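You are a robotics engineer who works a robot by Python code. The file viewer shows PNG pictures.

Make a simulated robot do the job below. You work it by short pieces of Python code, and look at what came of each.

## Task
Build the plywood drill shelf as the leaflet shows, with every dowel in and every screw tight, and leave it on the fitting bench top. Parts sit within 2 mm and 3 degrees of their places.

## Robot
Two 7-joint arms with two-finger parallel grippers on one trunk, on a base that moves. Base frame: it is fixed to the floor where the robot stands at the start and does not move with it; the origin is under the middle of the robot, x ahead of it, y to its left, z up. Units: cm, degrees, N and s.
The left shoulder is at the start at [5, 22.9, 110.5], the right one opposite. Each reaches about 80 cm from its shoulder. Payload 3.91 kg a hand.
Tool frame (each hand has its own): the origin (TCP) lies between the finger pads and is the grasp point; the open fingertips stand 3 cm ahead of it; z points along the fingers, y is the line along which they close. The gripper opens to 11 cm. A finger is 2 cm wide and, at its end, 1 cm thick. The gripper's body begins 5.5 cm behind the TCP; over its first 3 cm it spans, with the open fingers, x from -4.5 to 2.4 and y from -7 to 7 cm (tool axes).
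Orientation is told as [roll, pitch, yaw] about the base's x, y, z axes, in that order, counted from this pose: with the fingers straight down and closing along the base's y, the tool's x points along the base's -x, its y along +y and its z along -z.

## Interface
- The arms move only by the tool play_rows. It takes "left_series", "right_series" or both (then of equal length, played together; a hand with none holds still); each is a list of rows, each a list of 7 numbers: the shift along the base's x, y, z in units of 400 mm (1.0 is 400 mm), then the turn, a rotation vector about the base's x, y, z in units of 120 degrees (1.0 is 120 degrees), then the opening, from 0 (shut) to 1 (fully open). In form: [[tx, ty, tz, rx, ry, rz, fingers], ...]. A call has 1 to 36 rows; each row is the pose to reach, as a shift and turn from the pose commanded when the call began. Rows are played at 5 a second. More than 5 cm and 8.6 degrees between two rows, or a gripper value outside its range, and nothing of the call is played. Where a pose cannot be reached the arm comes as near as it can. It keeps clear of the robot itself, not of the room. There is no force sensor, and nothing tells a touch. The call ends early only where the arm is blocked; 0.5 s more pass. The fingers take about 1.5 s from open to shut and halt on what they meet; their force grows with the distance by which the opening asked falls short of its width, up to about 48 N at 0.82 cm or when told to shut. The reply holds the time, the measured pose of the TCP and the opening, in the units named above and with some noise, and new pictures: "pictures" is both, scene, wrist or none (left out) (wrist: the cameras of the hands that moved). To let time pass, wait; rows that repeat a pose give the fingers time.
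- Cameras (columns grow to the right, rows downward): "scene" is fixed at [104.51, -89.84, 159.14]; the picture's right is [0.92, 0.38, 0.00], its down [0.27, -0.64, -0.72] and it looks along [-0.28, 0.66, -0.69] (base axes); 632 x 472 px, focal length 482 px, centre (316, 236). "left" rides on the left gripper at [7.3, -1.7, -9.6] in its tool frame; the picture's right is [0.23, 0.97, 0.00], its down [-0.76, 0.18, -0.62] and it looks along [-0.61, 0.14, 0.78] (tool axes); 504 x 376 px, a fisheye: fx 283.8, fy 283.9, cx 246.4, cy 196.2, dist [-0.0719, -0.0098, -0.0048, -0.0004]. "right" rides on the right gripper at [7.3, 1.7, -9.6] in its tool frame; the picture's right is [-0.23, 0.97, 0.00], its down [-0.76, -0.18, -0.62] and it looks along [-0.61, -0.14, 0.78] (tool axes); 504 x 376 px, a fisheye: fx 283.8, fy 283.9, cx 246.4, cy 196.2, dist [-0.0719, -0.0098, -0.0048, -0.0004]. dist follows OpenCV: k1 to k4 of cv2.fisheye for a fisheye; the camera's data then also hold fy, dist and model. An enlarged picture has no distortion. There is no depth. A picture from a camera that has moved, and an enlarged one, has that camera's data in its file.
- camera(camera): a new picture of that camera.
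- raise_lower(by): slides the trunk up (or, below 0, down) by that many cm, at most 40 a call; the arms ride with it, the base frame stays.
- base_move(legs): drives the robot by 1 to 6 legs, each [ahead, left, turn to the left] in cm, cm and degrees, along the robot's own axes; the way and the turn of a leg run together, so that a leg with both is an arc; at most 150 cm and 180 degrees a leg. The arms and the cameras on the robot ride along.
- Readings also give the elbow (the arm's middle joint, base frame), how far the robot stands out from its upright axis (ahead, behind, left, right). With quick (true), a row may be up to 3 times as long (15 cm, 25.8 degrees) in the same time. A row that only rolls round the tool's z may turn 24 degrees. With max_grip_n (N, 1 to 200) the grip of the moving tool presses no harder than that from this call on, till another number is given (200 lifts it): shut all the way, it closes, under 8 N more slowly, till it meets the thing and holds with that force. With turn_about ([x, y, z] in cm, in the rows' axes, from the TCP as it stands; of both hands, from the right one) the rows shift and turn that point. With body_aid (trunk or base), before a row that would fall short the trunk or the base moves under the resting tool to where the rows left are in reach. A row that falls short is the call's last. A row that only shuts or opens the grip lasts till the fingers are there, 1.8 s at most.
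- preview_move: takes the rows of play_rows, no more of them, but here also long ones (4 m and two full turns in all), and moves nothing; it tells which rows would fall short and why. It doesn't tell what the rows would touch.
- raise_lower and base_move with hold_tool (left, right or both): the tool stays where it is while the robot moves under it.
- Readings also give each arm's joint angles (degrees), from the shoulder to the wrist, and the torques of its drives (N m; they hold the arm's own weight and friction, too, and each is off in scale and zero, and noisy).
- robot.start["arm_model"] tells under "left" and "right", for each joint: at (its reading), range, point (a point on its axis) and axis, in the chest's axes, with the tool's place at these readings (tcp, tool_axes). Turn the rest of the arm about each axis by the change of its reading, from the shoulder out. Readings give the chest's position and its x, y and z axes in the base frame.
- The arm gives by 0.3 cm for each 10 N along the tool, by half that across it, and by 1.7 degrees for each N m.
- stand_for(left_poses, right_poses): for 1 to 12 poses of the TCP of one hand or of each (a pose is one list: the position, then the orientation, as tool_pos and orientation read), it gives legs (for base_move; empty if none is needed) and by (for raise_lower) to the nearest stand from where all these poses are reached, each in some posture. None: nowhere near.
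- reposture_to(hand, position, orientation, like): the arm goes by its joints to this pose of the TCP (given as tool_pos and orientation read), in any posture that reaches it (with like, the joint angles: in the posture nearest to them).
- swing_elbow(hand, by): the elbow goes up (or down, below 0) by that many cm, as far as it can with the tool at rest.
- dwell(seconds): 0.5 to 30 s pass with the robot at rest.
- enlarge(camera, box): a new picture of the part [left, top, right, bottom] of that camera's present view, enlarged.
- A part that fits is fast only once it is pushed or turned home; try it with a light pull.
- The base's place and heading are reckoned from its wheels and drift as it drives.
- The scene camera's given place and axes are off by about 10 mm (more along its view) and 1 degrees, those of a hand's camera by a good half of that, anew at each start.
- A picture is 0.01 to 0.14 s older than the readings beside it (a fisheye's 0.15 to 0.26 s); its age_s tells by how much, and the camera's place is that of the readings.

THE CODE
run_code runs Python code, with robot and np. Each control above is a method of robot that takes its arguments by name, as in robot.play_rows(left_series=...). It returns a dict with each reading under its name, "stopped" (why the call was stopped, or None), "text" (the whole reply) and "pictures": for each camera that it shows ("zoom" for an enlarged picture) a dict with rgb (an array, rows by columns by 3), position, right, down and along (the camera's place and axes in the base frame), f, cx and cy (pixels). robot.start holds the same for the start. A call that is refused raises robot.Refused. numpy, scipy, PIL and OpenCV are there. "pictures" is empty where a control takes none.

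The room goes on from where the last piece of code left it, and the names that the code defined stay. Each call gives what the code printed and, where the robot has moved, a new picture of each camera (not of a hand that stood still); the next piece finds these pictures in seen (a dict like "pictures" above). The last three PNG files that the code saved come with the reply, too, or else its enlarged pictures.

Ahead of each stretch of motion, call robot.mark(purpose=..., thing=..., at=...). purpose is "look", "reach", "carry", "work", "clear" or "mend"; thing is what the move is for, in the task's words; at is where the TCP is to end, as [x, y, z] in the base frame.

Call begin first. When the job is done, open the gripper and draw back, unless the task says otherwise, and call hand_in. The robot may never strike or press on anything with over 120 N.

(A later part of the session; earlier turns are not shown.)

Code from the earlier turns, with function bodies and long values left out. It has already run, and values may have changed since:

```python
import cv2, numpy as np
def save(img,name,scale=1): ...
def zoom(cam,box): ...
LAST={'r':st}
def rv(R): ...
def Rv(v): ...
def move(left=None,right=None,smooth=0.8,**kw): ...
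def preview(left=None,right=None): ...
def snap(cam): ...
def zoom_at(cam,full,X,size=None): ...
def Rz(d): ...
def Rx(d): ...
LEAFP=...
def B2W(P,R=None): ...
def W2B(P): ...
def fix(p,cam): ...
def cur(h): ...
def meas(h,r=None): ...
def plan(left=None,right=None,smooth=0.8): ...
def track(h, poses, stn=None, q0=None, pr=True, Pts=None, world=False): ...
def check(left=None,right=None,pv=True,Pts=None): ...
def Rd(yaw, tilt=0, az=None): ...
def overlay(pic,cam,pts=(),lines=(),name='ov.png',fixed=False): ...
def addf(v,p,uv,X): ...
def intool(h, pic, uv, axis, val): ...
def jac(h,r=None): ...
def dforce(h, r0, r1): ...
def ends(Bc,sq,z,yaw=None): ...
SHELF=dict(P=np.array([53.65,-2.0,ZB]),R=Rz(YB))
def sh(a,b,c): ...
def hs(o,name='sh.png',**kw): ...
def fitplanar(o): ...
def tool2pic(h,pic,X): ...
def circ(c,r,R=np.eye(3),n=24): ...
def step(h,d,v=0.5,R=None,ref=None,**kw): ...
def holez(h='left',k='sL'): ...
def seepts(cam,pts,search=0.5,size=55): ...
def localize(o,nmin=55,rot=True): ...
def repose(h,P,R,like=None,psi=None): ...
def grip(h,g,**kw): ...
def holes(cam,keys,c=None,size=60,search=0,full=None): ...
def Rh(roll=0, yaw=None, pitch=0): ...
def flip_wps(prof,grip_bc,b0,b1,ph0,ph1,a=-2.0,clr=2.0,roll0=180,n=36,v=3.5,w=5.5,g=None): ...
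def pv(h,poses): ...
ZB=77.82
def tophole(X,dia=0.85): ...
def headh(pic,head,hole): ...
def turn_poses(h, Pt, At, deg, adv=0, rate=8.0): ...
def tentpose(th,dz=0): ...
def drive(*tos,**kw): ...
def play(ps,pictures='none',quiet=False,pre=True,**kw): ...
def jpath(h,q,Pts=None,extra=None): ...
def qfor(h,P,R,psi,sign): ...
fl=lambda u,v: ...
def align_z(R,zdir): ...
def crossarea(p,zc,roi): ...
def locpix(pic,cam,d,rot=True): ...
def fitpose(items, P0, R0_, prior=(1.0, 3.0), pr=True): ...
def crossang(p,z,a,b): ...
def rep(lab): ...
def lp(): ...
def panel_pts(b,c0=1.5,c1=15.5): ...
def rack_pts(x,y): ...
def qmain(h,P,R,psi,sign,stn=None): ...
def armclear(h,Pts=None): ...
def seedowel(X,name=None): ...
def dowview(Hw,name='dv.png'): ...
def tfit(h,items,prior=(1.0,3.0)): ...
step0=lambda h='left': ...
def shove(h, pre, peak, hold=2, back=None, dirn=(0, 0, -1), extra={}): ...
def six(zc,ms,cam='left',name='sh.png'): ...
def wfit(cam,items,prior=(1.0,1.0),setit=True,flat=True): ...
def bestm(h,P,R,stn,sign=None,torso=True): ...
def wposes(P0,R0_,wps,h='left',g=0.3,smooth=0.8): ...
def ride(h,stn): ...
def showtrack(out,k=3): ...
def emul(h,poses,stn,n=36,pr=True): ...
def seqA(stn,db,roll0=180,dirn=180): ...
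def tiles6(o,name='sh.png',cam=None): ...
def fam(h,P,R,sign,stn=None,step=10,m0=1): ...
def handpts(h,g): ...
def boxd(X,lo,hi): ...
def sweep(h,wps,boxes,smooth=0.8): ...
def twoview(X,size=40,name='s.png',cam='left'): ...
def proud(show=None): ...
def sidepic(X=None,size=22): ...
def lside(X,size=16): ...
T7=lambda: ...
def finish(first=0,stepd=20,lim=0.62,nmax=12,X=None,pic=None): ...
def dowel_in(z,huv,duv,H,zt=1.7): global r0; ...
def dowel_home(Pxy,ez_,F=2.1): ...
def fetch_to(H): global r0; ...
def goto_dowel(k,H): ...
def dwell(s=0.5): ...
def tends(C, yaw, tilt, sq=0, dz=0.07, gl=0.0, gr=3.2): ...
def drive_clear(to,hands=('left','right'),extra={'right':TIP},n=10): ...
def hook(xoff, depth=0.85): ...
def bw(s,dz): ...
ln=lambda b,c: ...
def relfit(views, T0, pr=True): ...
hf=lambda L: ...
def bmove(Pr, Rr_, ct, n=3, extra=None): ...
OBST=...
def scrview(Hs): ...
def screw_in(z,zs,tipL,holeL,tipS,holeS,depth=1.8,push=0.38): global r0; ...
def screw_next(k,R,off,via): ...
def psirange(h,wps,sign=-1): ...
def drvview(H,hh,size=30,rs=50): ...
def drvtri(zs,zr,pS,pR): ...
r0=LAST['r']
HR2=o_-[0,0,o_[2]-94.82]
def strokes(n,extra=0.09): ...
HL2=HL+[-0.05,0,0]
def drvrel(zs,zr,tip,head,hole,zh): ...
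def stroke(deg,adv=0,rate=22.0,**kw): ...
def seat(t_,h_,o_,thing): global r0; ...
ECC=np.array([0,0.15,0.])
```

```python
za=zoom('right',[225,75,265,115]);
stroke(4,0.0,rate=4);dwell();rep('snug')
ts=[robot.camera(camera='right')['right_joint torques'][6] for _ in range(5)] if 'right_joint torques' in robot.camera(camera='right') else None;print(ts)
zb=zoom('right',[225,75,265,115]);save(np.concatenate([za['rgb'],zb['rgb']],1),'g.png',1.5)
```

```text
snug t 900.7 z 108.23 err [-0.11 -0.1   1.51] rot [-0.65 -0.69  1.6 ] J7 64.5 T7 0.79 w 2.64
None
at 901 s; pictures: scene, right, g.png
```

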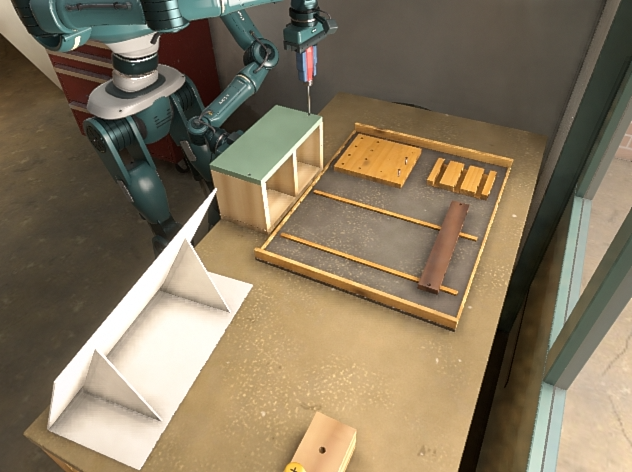

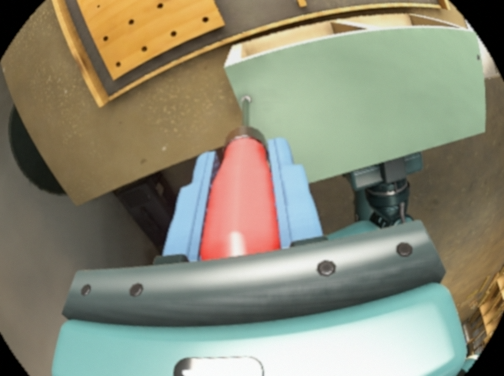

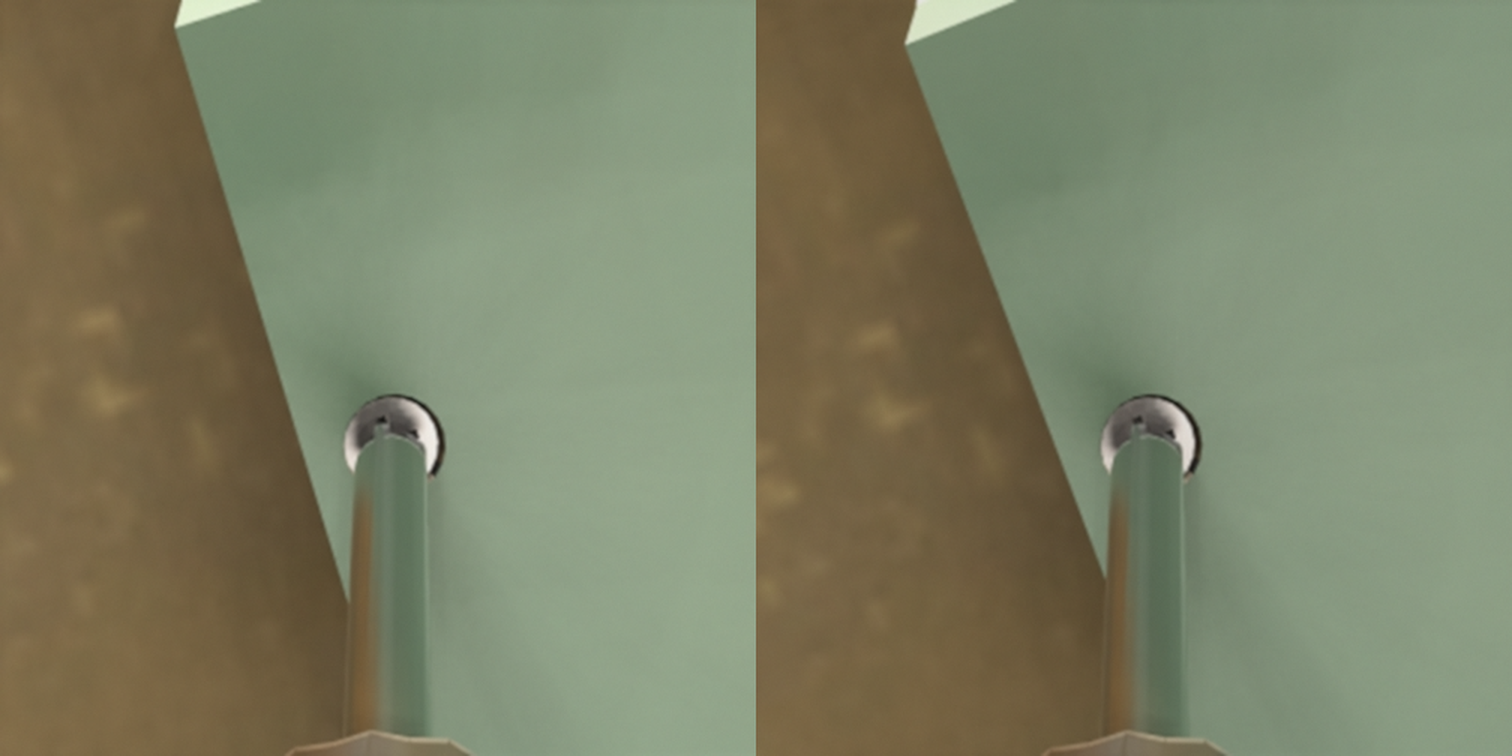

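```python
pics=[zb['rgb']]
robot.mark(purpose='work',thing='left top screw',at=W2B(cur('right')[0]).tolist())
stroke(3,0.45,rate=1.5);rep('press')
for i in range(4):
    if T7()>1.1: break
    stroke(4,0.0,rate=4);rep('snug')
    pics.append(zoom('right',[225,75,265,115])['rgb'])
save(np.concatenate([p[200:380,170:350] for p in pics],1),'g.png',2.2)
save(np.concatenate([pics[0],pics[-1]],1),'s.png',1.5)
```

```text
press t 901.6 z 108.23 err [-0.07 -0.09  1.96] rot [-0.58 -0.68  1.7 ] J7 66.9 T7 0.91 w 2.64
snug t 902.5 z 108.23 err [-0.09 -0.09  1.96] rot [-0.41 -0.6   1.9 ] J7 70.7 T7 1.05 w 2.64
snug t 903.2 z 108.22 err [-0.09 -0.06  1.95] rot [-0.63 -0.5   2.2 ] J7 74.4 T7 1.1 w 2.64
snug t 903.8 z 108.22 err [-0.12 -0.06  1.95] rot [-0.53 -0.63  2.2 ] J7 78.6 T7 0.75 w 2.64
snug t 904.8 z 108.22 err [-0.04 -0.02  1.95] rot [-0.62 -0.68  1.8 ] J7 83.0 T7 1.04 w 2.67
at 905 s; pictures: scene, right, g.png, s.png
```

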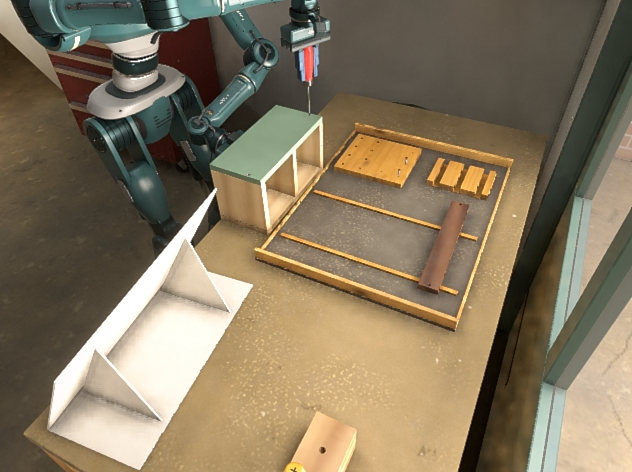

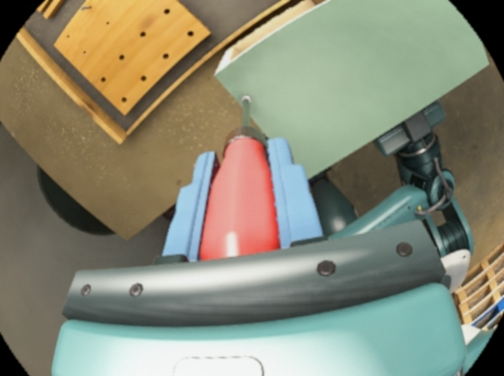

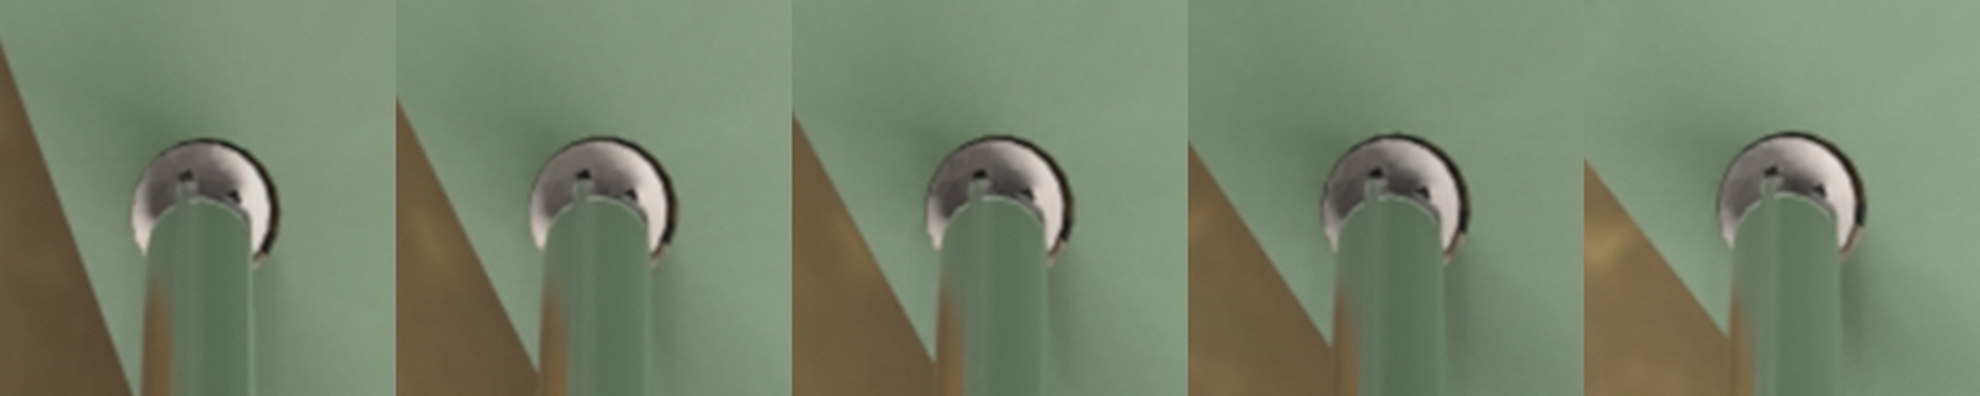

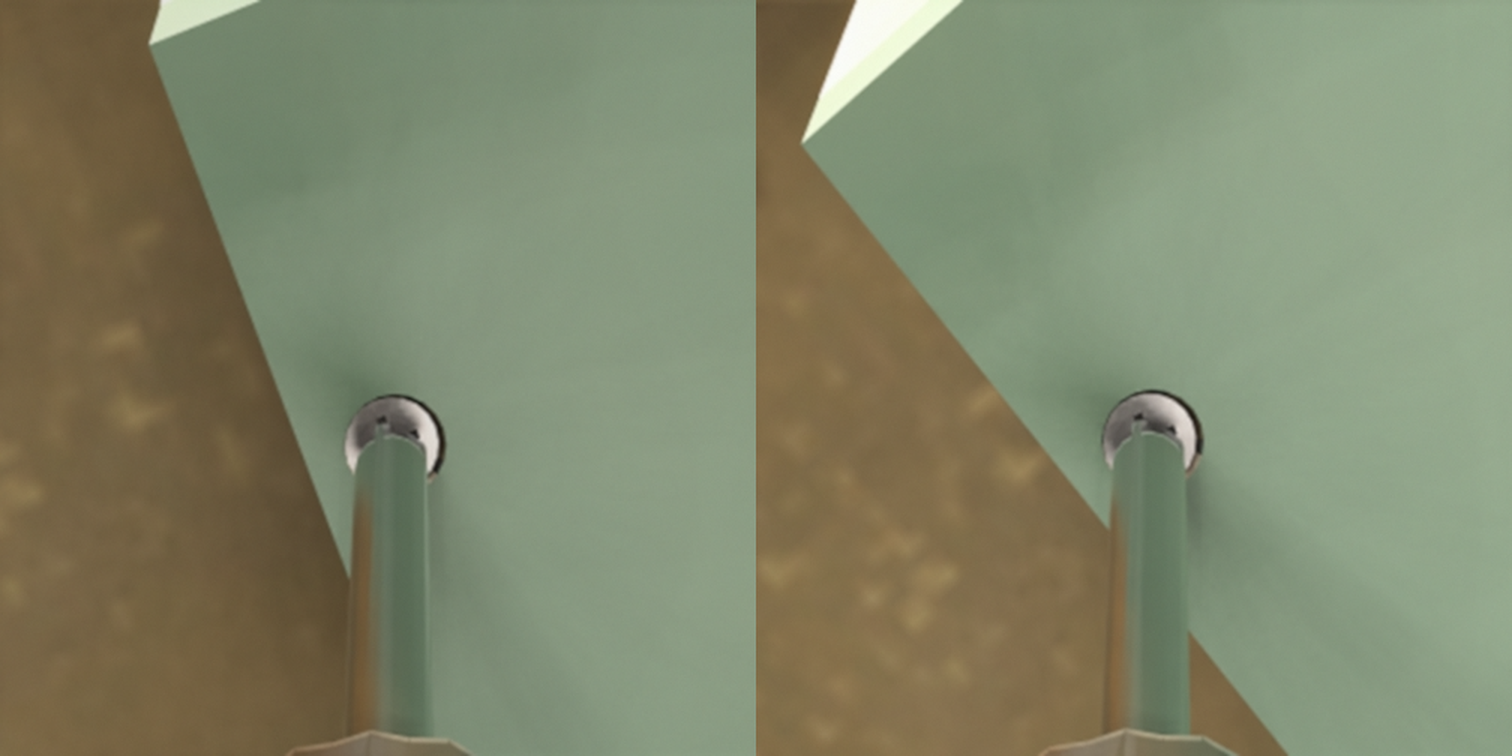

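```python
zbit=zoom('right',[205,57,289,141]);Rbit=meas('right')[1]
stroke(-2,0,rate=10)
P,R=cur('right');yawnow=rv(R@Rd(0).T)[2];print(yawnow,LAST['r']['right_joint angles'][6])
HV=HR2+[0.0,0.0,1.3+13.7]
wr=[dict(P=P+[0,0,4.0],v=1.3),dict(P=P+[-1,-14,6],R=Rd(-165)),dict(P=HV+[0,1.5,1.5],R=Rd(-130)),dict(P=HV,v=1.0)]
check(right=wr,Pts=OBST)
robot.mark(purpose='mend',thing='right top screw',at=W2B(HV).tolist())
move(right=wr,smooth=0.5);dwell()
zs,zr=drvview(HR2,0.0)
save(zbit['rgb'],'g.png',2)
```

```text
151.00000000000006 82.3
right n 18 min margin 9.4 min clear 8.6 max jump 9 end q [101.0, 32.0, -98.0, 82.0, -80.0, 89.0, -11.0] E [ 31.4 -33.7 129. ] psi 82.0
every row is in reach
right [49.64, -20.2, 110.16] [0.0, -0.1, -136.5] w 2.69 err [ 0.09 -0.05  0.34] [-0.07  0.07 -0.2 ] q [96.2, 32.5, -90.3, 82.3, -85.1, 93.6, -10.5]
at 910 s; pictures: scene, right, s.png, g.png
```

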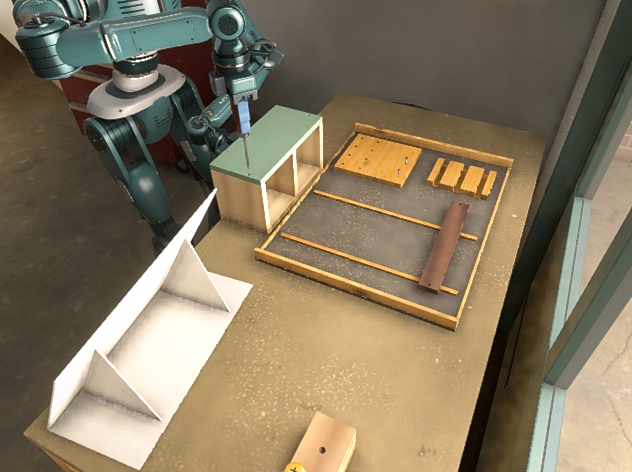

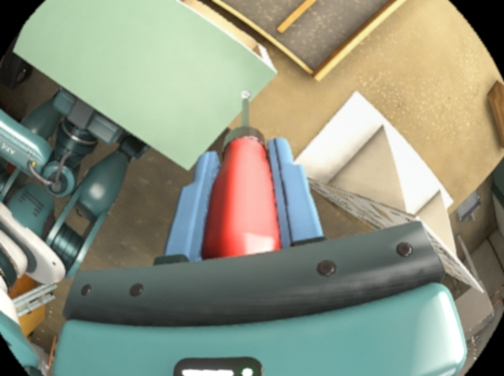

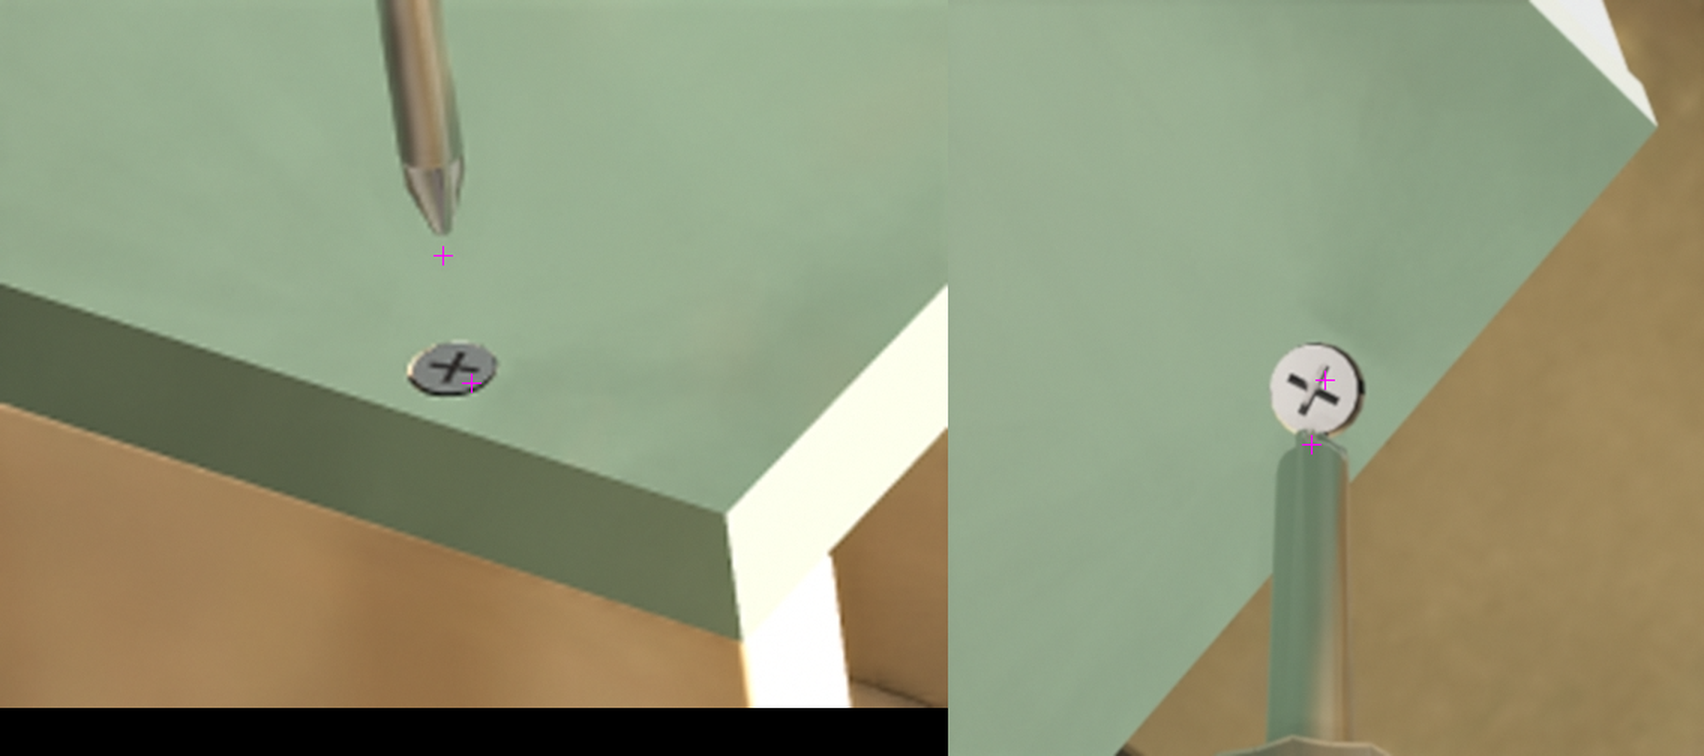

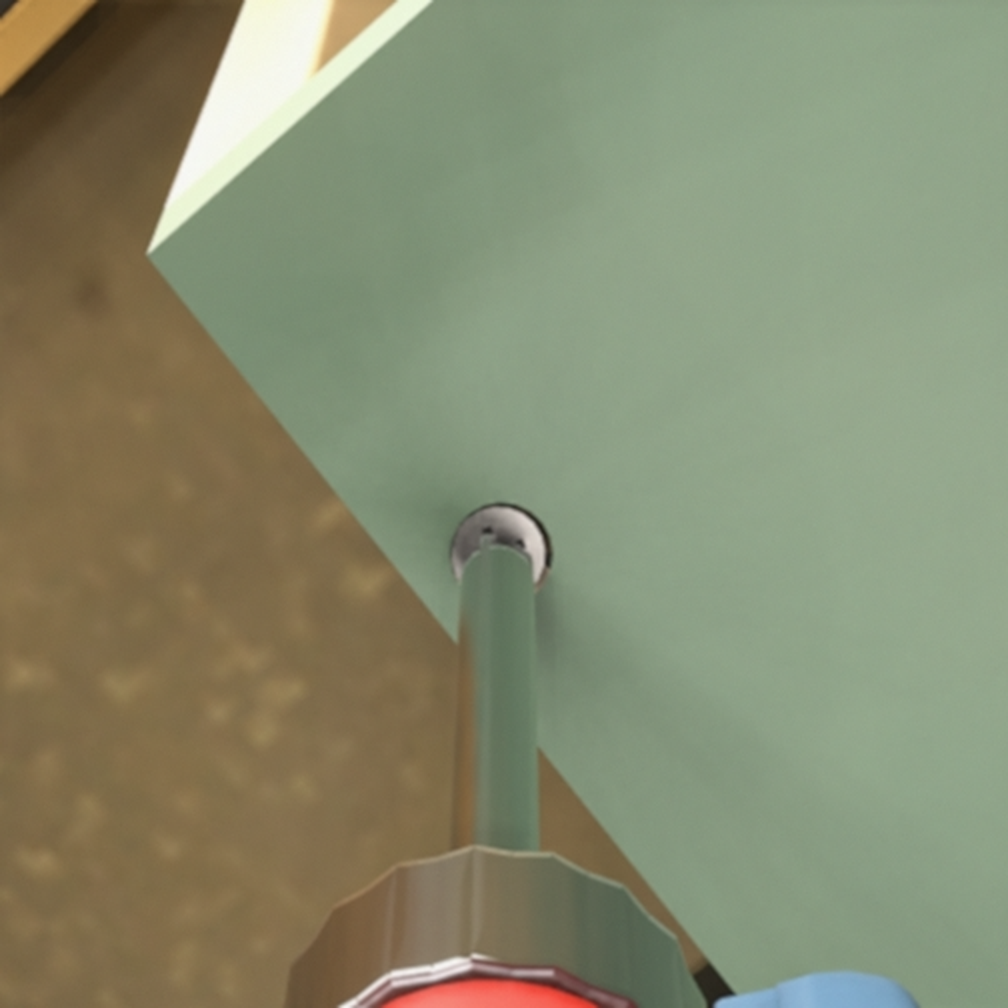

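```python
def drvrel0(zs,zr,tip,head,zh):
    return drvrel(zs,zr,tip,head,head,zh)
def reseat(t_,h_,turn,thing,press=1.2,purpose='mend'):
    global r0,ECC
    P,R=cur('right');Pm0,Rm0=meas('right');r0=LAST['r'];tt=Rm0.T@(t_-Pm0);ECC=np.array([tt[0],tt[1],0])*0.8
    R2=Rz(-turn)@R;A=P+h_-t_+(R-R2)@np.array([tt[0],tt[1],0])
    robot.mark(purpose=purpose,thing=thing,at=W2B(A+[0,0,-0.35]).tolist())
    move(right=[dict(P=A+[0,0,0.4],R=R2,v=0.6),dict(P=A+[0,0,-0.35],v=0.3),dict(P=A+[0,0,-0.35-press],v=0.6)],smooth=0.2,quiet=True);dwell();step0('right')
    print('tip below head top',(Pm0[2]+(h_-t_)[2]-meas('right')[0][2]).round(2))
t_,h_,o_=drvrel0(zs,zr,((442,234),(1312,432)),((453,368),(1316,389)),94.82)
reseat(t_,h_,-35,'right top screw')
zs,zr=drvview(HR2+[-0.2,0,0],0.0,size=22,rs=36)
```

```text
arm-world [ 0.16 -0.12  0.  ] err [0.02 0.02 0.   0.  ] tip in tool [ 0.11 -0.02 13.86] head-hole [ 0. -0.  0.] head-tip [-0.06 -0.09 -1.5 ]
cmd [ 56.08 -16.61 106.77] meas [ 56.09 -16.66 108.25] err [ 0.   -0.06  1.48] rot [-0.02 -0.2   1.3 ] F [ -0.3  -0.6 -22.3   0.2  -0.7  -0.6]
tip below head top 0.43
at 913 s; pictures: scene, right, s.png
```

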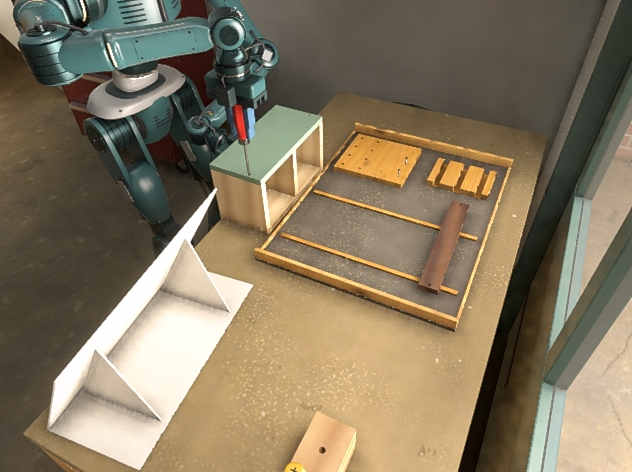

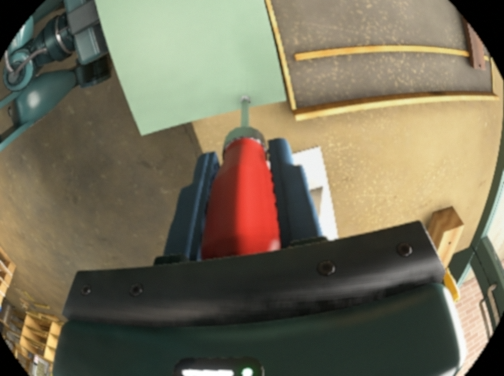

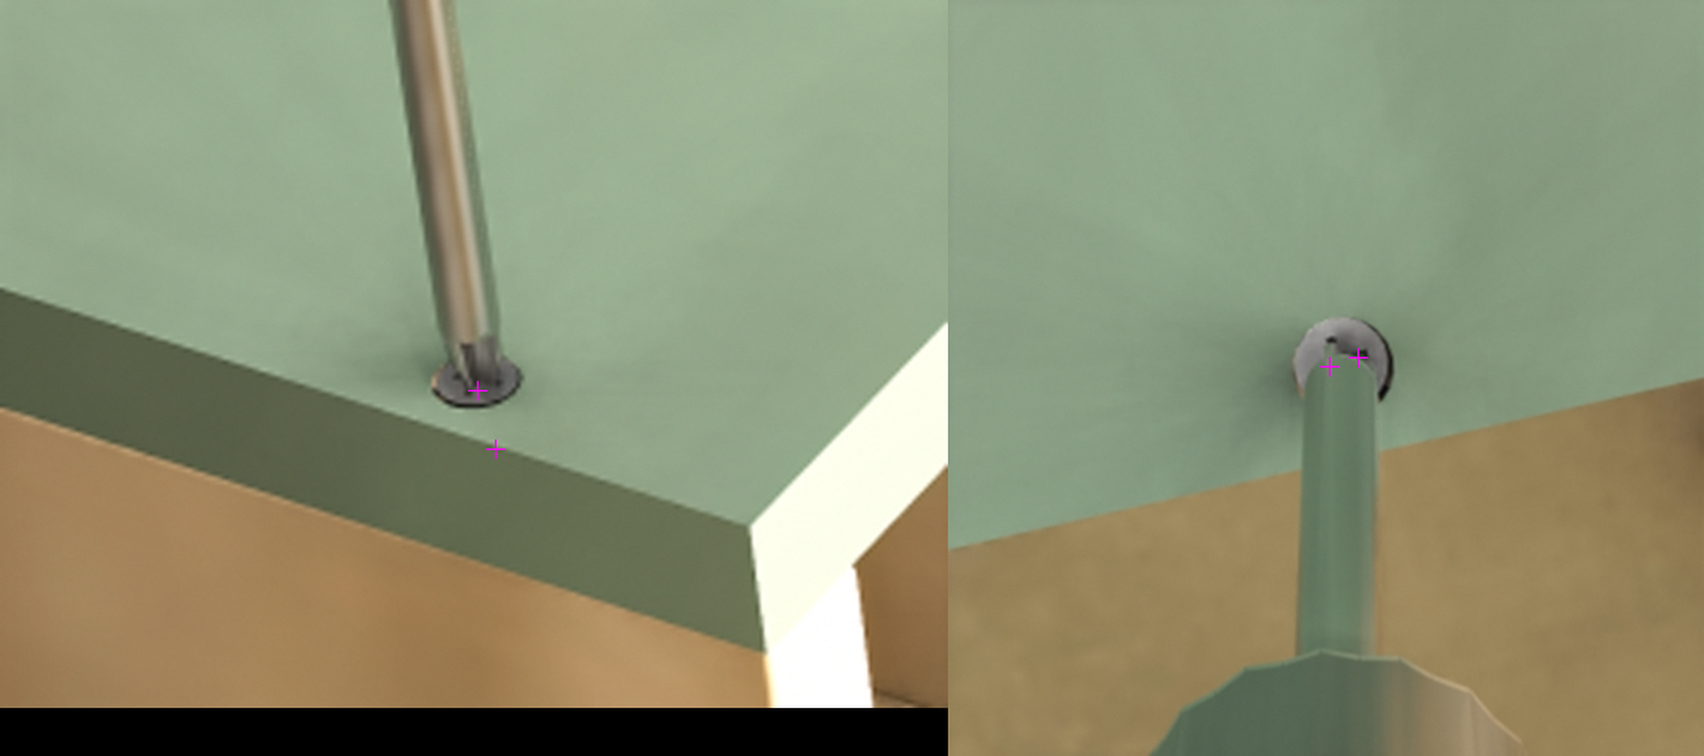

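```python
def snug(press=0.45,nmax=9,first=3):
    pics=[zoom('right',[225,75,265,115])['rgb']];rep('start')
    stroke(first,press,rate=max(1.5,first/2));rep('press');hit=0
    for i in range(nmax):
        if T7()>=0.98: hit=1
        stroke(4,0.0,rate=4);rep('snug')
        pics.append(zoom('right',[225,75,265,115])['rgb'])
        if hit: break
    save(np.concatenate([p[200:380,170:350] for p in pics],1),'g.png',2)
snug()
```

```text
start t 912.7 z 108.25 err [ 0.   -0.06  1.48] rot [-0.02 -0.2   1.3 ] J7 -46.8 T7 0.61 w 2.69
press t 913.6 z 108.25 err [-0.04 -0.06  1.93] rot [ 0.05 -0.41  2.  ] J7 -44.6 T7 1.04 w 2.69
snug t 914.2 z 108.25 err [-0.01 -0.07  1.93] rot [ 0.14 -0.33  2.2 ] J7 -40.7 T7 0.89 w 2.69
at 914 s; pictures: scene, right, g.png
```

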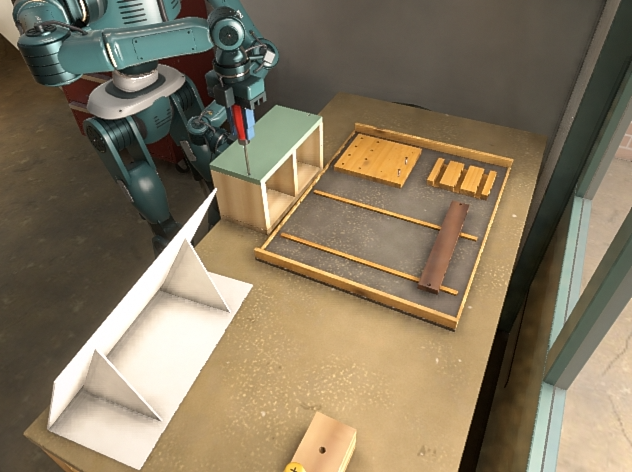

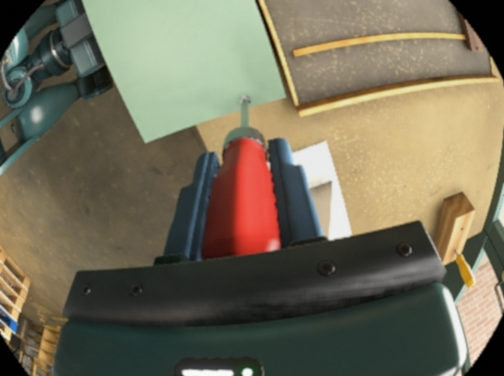

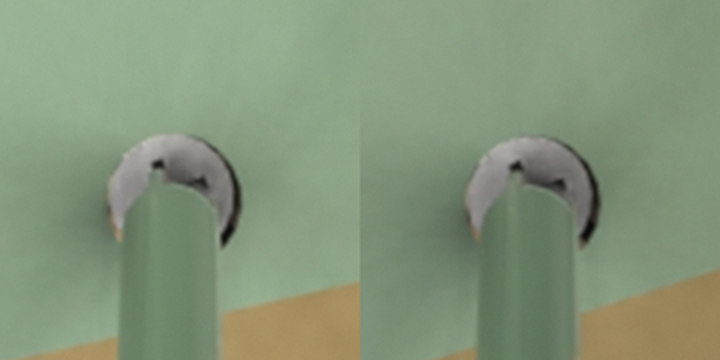

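```python
stroke(3,0,rate=2);rep('snug')
stroke(-2,0,rate=10)
print(LAST['r']['left_joint angles'],B2W(LAST['r']['left_elbow']),cur('left'),meas('left'))
```

```text
snug t 915.3 z 108.17 err [-0.1   0.04  1.85] rot [-0.32 -0.44  1.7 ] J7 -36.9 T7 0.71 w 2.69
[40.3, 5.0, -99.8, 84.6, -33.6, -93.3, 105.6] [ 35.63  27.71 100.11] (array([49.89, -1.86, 86.32]), array([[-0.26,  0.07,  0.96],
       [ 0.02,  1.  , -0.07],
       [-0.97, -0.  , -0.26]])) (array([49.61, -1.86, 86.39]), array([[-0.25,  0.07,  0.96],
       [ 0.02,  1.  , -0.06],
       [-0.97,  0.  , -0.26]]))
at 916 s; pictures: scene
```

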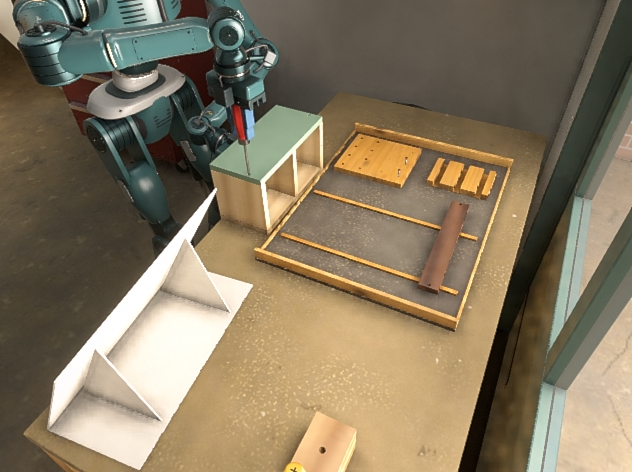

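```python
rep('unloaded')
for d in (2.0,0.6):
    stroke(d,0,rate=0.7);rep('wind');dwell();rep('  hold')
```

```text
unloaded t 915.9 z 108.24 err [-0.27  0.05  1.92] rot [ 0.03 -0.31  0.4 ] J7 -37.9 T7 0.15 w 2.69
wind t 916.7 z 108.26 err [-0.09  0.14  1.94] rot [-0.1  -0.39  1.8 ] J7 -37.4 T7 0.76 w 2.69
  hold t 917.2 z 108.26 err [-0.09  0.14  1.94] rot [-0.07 -0.29  1.9 ] J7 -37.4 T7 0.85 w 2.69
wind t 917.8 z 108.28 err [-0.11  0.15  1.96] rot [-0.25 -0.56  1.9 ] J7 -36.7 T7 0.45 w 2.69
  hold t 918.4 z 108.26 err [-0.11  0.15  1.94] rot [-0.13 -0.48  1.9 ] J7 -36.8 T7 0.72 w 2.69
at 918 s; pictures: scene
```

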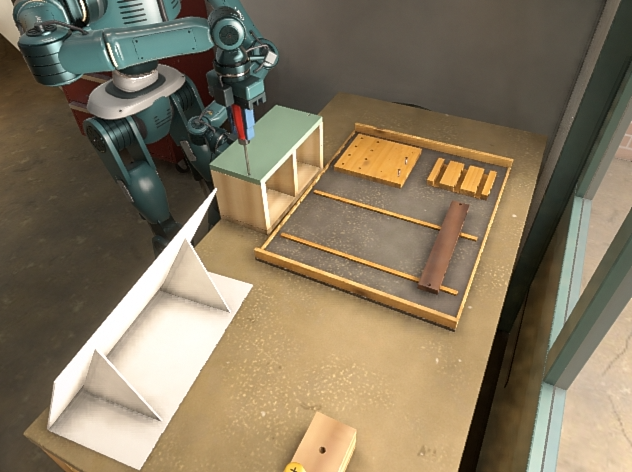

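```python
stroke(-2,0,rate=10)
Pg,Rg=cur('left');Ax=SHELF['R'][:,0]
prof=np.array([[-15,0],[15,0],[15,17],[-15,17.]])
def roll_wps(ph1,clr=2.0,n=36,db=0.0,da=0.0):
    out=[]
    for s in np.linspace(0,1,n+1):
        ph=ph1*s;rel=np.c_[np.zeros(4),prof-[0,8.5]]@Rx(ph).T;ss=s*s*(3-2*s)
        hgt=-rel[:,2].min()+clr
        if 50<abs(ph)<130: hgt=max(hgt,17.24+clr-0.6)
        out.append(dict(P=np.r_[Pg[:2],ZB+hgt]+SHELF['R']@[da*ss,db*ss,0],R=Rv(Ax*ph)@Rg,v=3.5,w=5.5))
    return out
wl=roll_wps(-180)
out=track('left',plan(left=wl)['left'],Pts=LEAFP);showtrack(out,4);preview(left=wl)
P,R=cur('right');PK=np.array([50,-26,120.5])
wr=[dict(P=P+[0,0,4.4],v=1.3),dict(P=PK,R=Rd(-100))];check(right=wr,Pts=OBST)
```

```text
left n 35 min margin -14.0 min clear 25.2 max jump 62 end q [-3.0, -15.0, -35.0, 65.0, 43.0, 57.0, 124.0] E [14.4 21.5 94.5] psi 158.0
[50.0, -2.0, 88.0] [42.0, 6.0, -99.0, 87.0, -32.0, -94.0, 105.0] [36.0, 28.0, 101.0] -120.0 25.9 2
[50.0, -2.0, 93.0] [44.0, 10.0, -96.0, 99.0, -33.0, -93.0, 118.0] [38.0, 30.0, 102.0] -120.0 28.2 4
[50.0, -2.0, 96.0] [45.0, 14.0, -95.0, 105.0, -35.0, -90.0, 136.0] [38.0, 32.0, 102.0] -120.0 28.3 5
[50.0, -2.0, 97.0] [44.0, 16.0, -95.0, 106.0, -41.0, -86.0, 157.0] [38.0, 33.0, 102.0] -120.0 28.4 6
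[50.0, -2.0, 96.0] [25.0, 15.0, -77.0, 103.0, -60.0, -69.0, 172.0] [30.0, 34.0, 97.0] -142.0 28.9 8
[50.0, -2.0, 97.0] [-24.0, -34.0, -17.0, 100.0, -37.0, 11.0, 106.0] [4.0, 15.0, 100.0] 124.0 29.4 18
[50.0, -2.0, 97.0] [-19.0, -25.0, -23.0, 96.0, 13.0, 18.0, 84.0] [6.0, 18.0, 97.0] 136.0 29.5 12
[50.0, -2.0, 95.0] [-13.0, -18.0, -29.0, 86.0, 34.0, 34.0, 92.0] [9.0, 21.0, 95.0] 148.0 27.7 5
[50.0, -2.0, 90.0] [-6.0, -15.0, -34.0, 72.0, 41.0, 51.0, 114.0] [13.0, 22.0, 94.0] 156.0 25.8 6
[50.0, -2.0, 88.0] [-3.0, -15.0, -35.0, 65.0, 43.0, 57.0, 124.0] [14.0, 22.0, 95.0] 158.0 25.2 4
left hand would fall short: row 20, 21, 22, 23, 24, 25, 26, 27, 28, 29, 30, 31, 32, 33, 34, 35 (row 20: the arm would meet the robot's body; short by 0.0 cm and 8.0 degrees; another posture of the arm reaches the last pose; with body_aid the robot looks for a place from which the rows are in reach)
right n 9 min margin 7.4 min clear 8.5 max jump 4 end q [105.0, 48.0, -84.0, 88.0, -80.0, 108.0, -48.0] E [ 24.8 -39.5 130.1] psi 96.0
every row is in reach
at 919 s; pictures: scene
```

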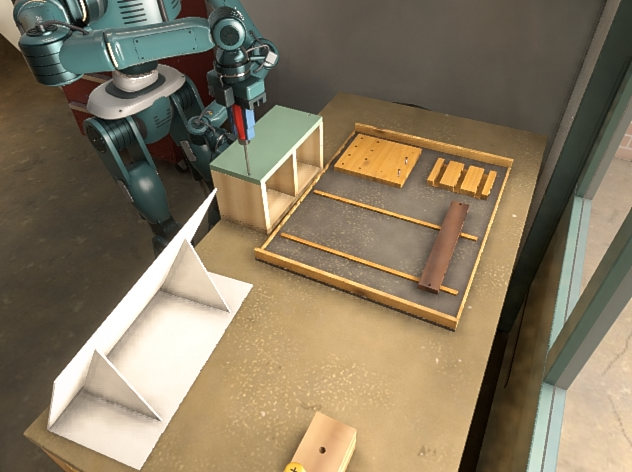

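```python
corn=np.array([[a,b,c] for a in(-7,7) for b in(-15,15) for c in(0,17)],float)
Pgm,Rgm=meas('left')
CT=np.array([Rg.T@(sh(*k)+[-0.2,-0.1,0]-Pg) for k in corn])   # shelf corners in the left tool's frame
def roll2(yawmid=0,n=36):
    out=[]
    for s in np.linspace(0,1,n+1):
        ph=180*s;Q=Rz(-yawmid*np.sin(np.radians(ph)))@Rv(Ax*ph);R=Q@Rg;low=(CT@R.T)[:,2].min()
        clr=2.0+1.5*np.sin(np.radians(ph));hgt=-low+clr
        if 55<ph<125: hgt=max(hgt,20.3)
        out.append(dict(P=np.r_[Pg[:2],ZB+hgt],R=R,v=3.5,w=5.5))
    return out
for ym in (0,10):
    wl=roll2(ym);ps=plan(left=wl)['left']
    out=track('left',ps,Pts=LEAFP);showtrack(out,4);preview(left=wl)
    X=np.array([B2W(P_,R_)[0]+CT@B2W(P_,R_)[1].T for P_,R_,g in ps]);print(X.min((0,1)),X.max((0,1)),X[:,:,2].min(1).round(1))
```

```text
left n 35 min margin 1.8 min clear 25.1 max jump 8 end q [42.0, -3.0, -115.0, 65.0, -51.0, -104.0, -59.0] E [ 35.1  23.8 100.7] psi -106.0
[50.0, -2.0, 88.0] [42.0, 5.0, -99.0, 87.0, -32.0, -94.0, 104.0] [36.0, 28.0, 101.0] -120.0 25.9 2
[50.0, -2.0, 94.0] [50.0, 3.0, -101.0, 93.0, -24.0, -106.0, 82.0] [39.0, 26.0, 104.0] -114.0 25.7 5
[50.0, -2.0, 97.0] [51.0, 1.0, -98.0, 94.0, -26.0, -113.0, 56.0] [39.0, 25.0, 104.0] -116.0 25.9 7
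[50.0, -2.0, 98.0] [44.0, -1.0, -91.0, 91.0, -39.0, -112.0, 27.0] [36.0, 25.0, 102.0] -126.0 26.2 6
[50.0, -2.0, 98.0] [40.0, -2.0, -90.0, 87.0, -49.0, -110.0, 5.0] [35.0, 24.0, 100.0] -130.0 26.9 5
[50.0, -2.0, 98.0] [39.0, -1.0, -91.0, 85.0, -55.0, -109.0, -15.0] [34.0, 24.0, 100.0] -130.0 27.5 5
[50.0, -2.0, 98.0] [41.0, -1.0, -96.0, 83.0, -55.0, -109.0, -32.0] [35.0, 25.0, 101.0] -124.0 26.4 4
[50.0, -2.0, 95.0] [44.0, -0.0, -104.0, 79.0, -54.0, -109.0, -45.0] [36.0, 25.0, 101.0] -116.0 25.5 3
[50.0, -2.0, 91.0] [43.0, -2.0, -112.0, 69.0, -51.0, -106.0, -56.0] [36.0, 24.0, 101.0] -108.0 25.1 3
[50.0, -2.0, 88.0] [42.0, -3.0, -115.0, 65.0, -51.0, -104.0, -59.0] [35.0, 24.0, 101.0] -106.0 25.2 2
every row is in reach
[ 45.25 -19.91  79.14] [ 61.72  15.65 115.57] [79.1 79.9 80.1 80.2 80.3 80.5 80.6 80.7 80.8 80.9 81.  81.1 81.1 81.2 81.5 82.  82.6 83.  82.3 81.8 81.4 81.2 81.1 81.  80.9 80.9 80.8 80.6 80.5 80.4 80.3
 80.1 80.  79.9 79.8]
left n 35 min margin 2.9 min clear 25.2 max jump 7 end q [46.0, -5.0, -121.0, 65.0, -43.0, -107.0, -56.0] E [ 36.1  22.6 102. ] psi -98.0
[50.0, -2.0, 88.0] [42.0, 6.0, -99.0, 87.0, -32.0, -94.0, 104.0] [36.0, 28.0, 101.0] -120.0 25.9 2
[50.0, -2.0, 94.0] [51.0, 5.0, -103.0, 96.0, -24.0, -104.0, 82.0] [40.0, 27.0, 104.0] -112.0 26.3 5
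[50.0, -2.0, 97.0] [58.0, 3.0, -105.0, 99.0, -20.0, -110.0, 61.0] [41.0, 26.0, 107.0] -106.0 26.9 6
[50.0, -2.0, 98.0] [57.0, 3.0, -106.0, 98.0, -24.0, -112.0, 39.0] [41.0, 26.0, 107.0] -106.0 27.6 5
[50.0, -2.0, 98.0] [53.0, 3.0, -105.0, 95.0, -34.0, -111.0, 16.0] [40.0, 26.0, 105.0] -110.0 28.4 5
[50.0, -2.0, 98.0] [52.0, 2.0, -106.0, 92.0, -40.0, -111.0, -5.0] [39.0, 26.0, 104.0] -110.0 28.9 5
[50.0, -2.0, 98.0] [50.0, 2.0, -107.0, 89.0, -46.0, -110.0, -26.0] [39.0, 26.0, 104.0] -110.0 27.6 5
[50.0, -2.0, 95.0] [48.0, 1.0, -110.0, 82.0, -49.0, -109.0, -42.0] [38.0, 25.0, 103.0] -108.0 26.3 4
[50.0, -2.0, 90.0] [48.0, -3.0, -119.0, 70.0, -45.0, -109.0, -52.0] [37.0, 23.0, 103.0] -100.0 25.3 3
[50.0, -2.0, 88.0] [46.0, -5.0, -121.0, 65.0, -43.0, -107.0, -56.0] [36.0, 23.0, 102.0] -98.0 25.2 2
every row is in reach
[ 43.25 -20.67  79.14] [ 63.59  15.77 115.58] [79.1 79.9 80.1 80.2 80.3 80.5 80.6 80.7 80.8 80.9 81.  81.1 81.1 81.2 81.5 82.  82.6 83.  82.3 81.8 81.4 81.2 81.1 81.  80.9 80.9 80.8 80.6 80.5 80.4 80.3
 80.1 80.  79.9 79.8]
at 919 s; pictures: scene
```

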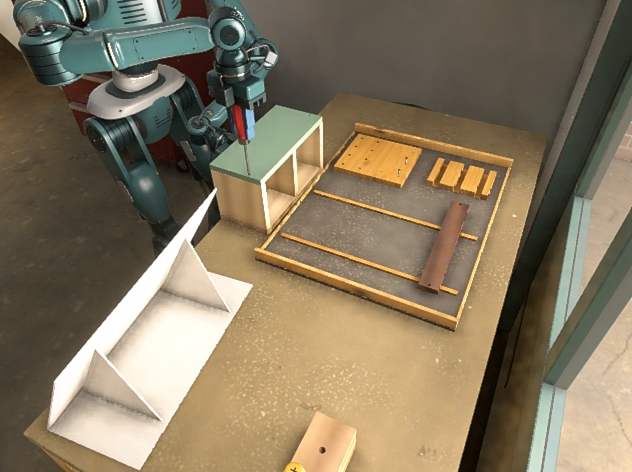

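```python
robot.mark(purpose='clear',thing='red screwdriver',at=W2B(PK).tolist())
move(right=wr,smooth=0.5)
ztop=zoom_at('scene',fix(snap('scene'),'scene'),sh(0,0,15),150)
wl=roll2(5)
for w_ in wl: w_['P']=w_['P']+[0,0,0.8]
wl[0]['v']=1.5
r0=LAST['r']
robot.mark(purpose='mend',thing='shelf (turn it over to snug the bottom screws)',at=W2B(wl[-1]['P']+[0,0,-2.8]).tolist())
move(left=wl,smooth=0.5);dwell();step0('left')
S=snap('scene');zs=zoom_at('scene',fix(S,'scene'),sh(0,0,9),170)
Pm,Rm=meas('left');X=Pm+CT@Rm.T;print(X.round(1))
save(np.concatenate([ztop['rgb'],overlay(zs,'scene',list(X),name=None)],1),'s.png',1.4)
```

```text
right [42.45, -29.01, 120.79] [0.1, 0.3, -106.4] w 2.64 err [-0.02 -0.09  0.29] [ 0.26 -0.18 -0.1 ] q [109.5, 48.0, -89.0, 88.4, -77.0, 105.6, -48.1]
left [44.9, -5.02, 89.14] [179.0, 75.3, -11.7] w 1.46 err [-0.1  -0.11  0.02] [-0.19  0.34 -0.27] q [33.9, 1.1, -99.9, 68.7, -66.2, -97.0, -66.8]
cmd [49.89 -1.86 89.12] meas [49.77 -1.99 89.14] err [-0.12 -0.13  0.02] rot [-0.26  0.32 -0.18] F [-3.3  1.2 11.2 -0.1 -0.1  0.2]
[[ 47.6  13.2  97.6]
 [ 47.5  13.1  80.6]
 [ 45.3 -16.7  97.7]
 [ 45.2 -16.8  80.7]
 [ 61.5  12.1  97.5]
 [ 61.4  12.   80.5]
 [ 59.3 -17.8  97.7]
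 [ 59.2 -17.9  80.7]]
at 930 s; pictures: scene, right, left, s.png
```

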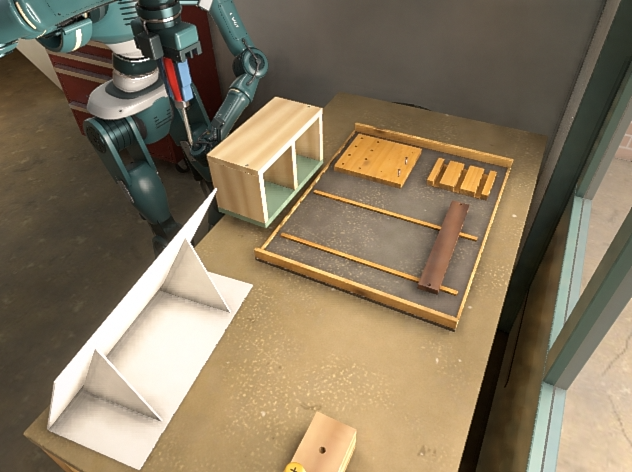

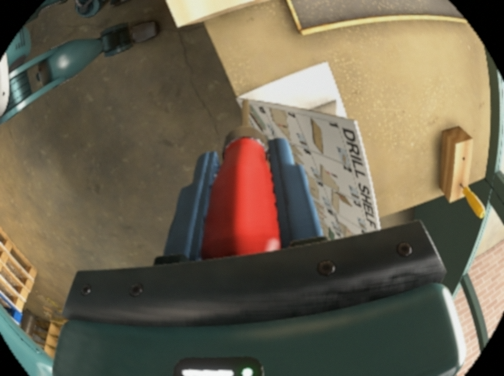

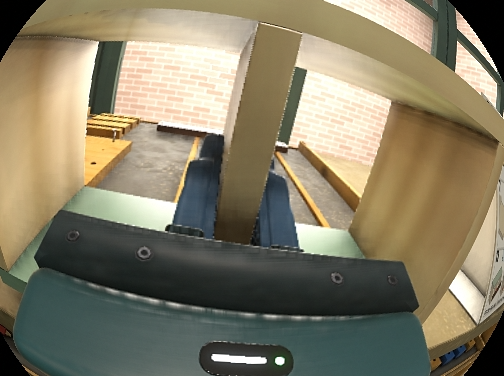

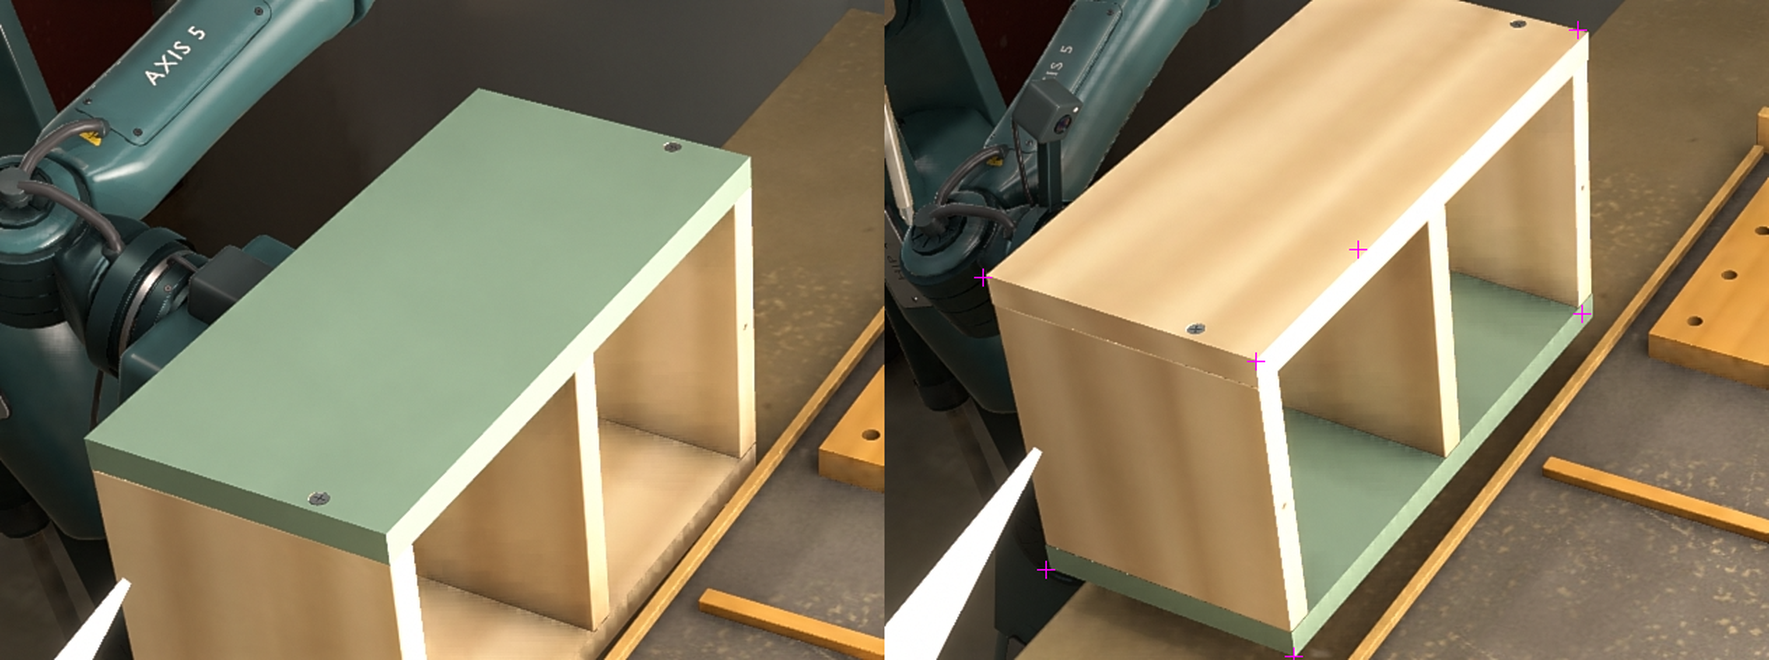

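```python
P,R=cur('left');r0=LAST['r']
move(left=[dict(P=P+[0.1,0.1,-2.2],v=1.3),dict(P=P+[0.1,0.1,-3.0],v=0.5)],smooth=0.3,quiet=True);step0('left')
HR3=sh(3.5,-14.25,17)+[-0.1,-0.1,0]
HV=HR3+[0.15,-0.1,1.1+13.8];P,R=cur('right')
wr=[dict(P=HV+[-1,-1.5,3],R=Rd(-110)),dict(P=HV,v=1.0)]
robot.mark(purpose='mend',thing='bottom screw',at=W2B(HV).tolist())
move(right=wr,smooth=0.5);dwell();step0('left')
zs,zr=drvview(HR3,0.0)
```

```text
cmd [49.99 -1.76 86.12] meas [49.79 -2.03 86.57] err [-0.19 -0.27  0.45] rot [ 0.02  0.3  -0.14] F [  0.1  -4.4 -14.6  -0.3  -1.1   0.7]
right [49.55, -20.28, 109.98] [0.0, 0.1, -116.2] w 2.64 err [-0.11 -0.03  0.26] [ 0.09 -0.04  0.1 ] q [97.8, 32.4, -92.9, 82.0, -83.6, 92.1, -31.0]
cmd [49.99 -1.76 86.12] meas [49.79 -2.03 86.57] err [-0.19 -0.27  0.45] rot [ 0.01  0.2  -0.14] F [ -1.   -2.5 -16.4  -0.   -0.8   0.4]
at 934 s; pictures: scene, right, left, s.png
```

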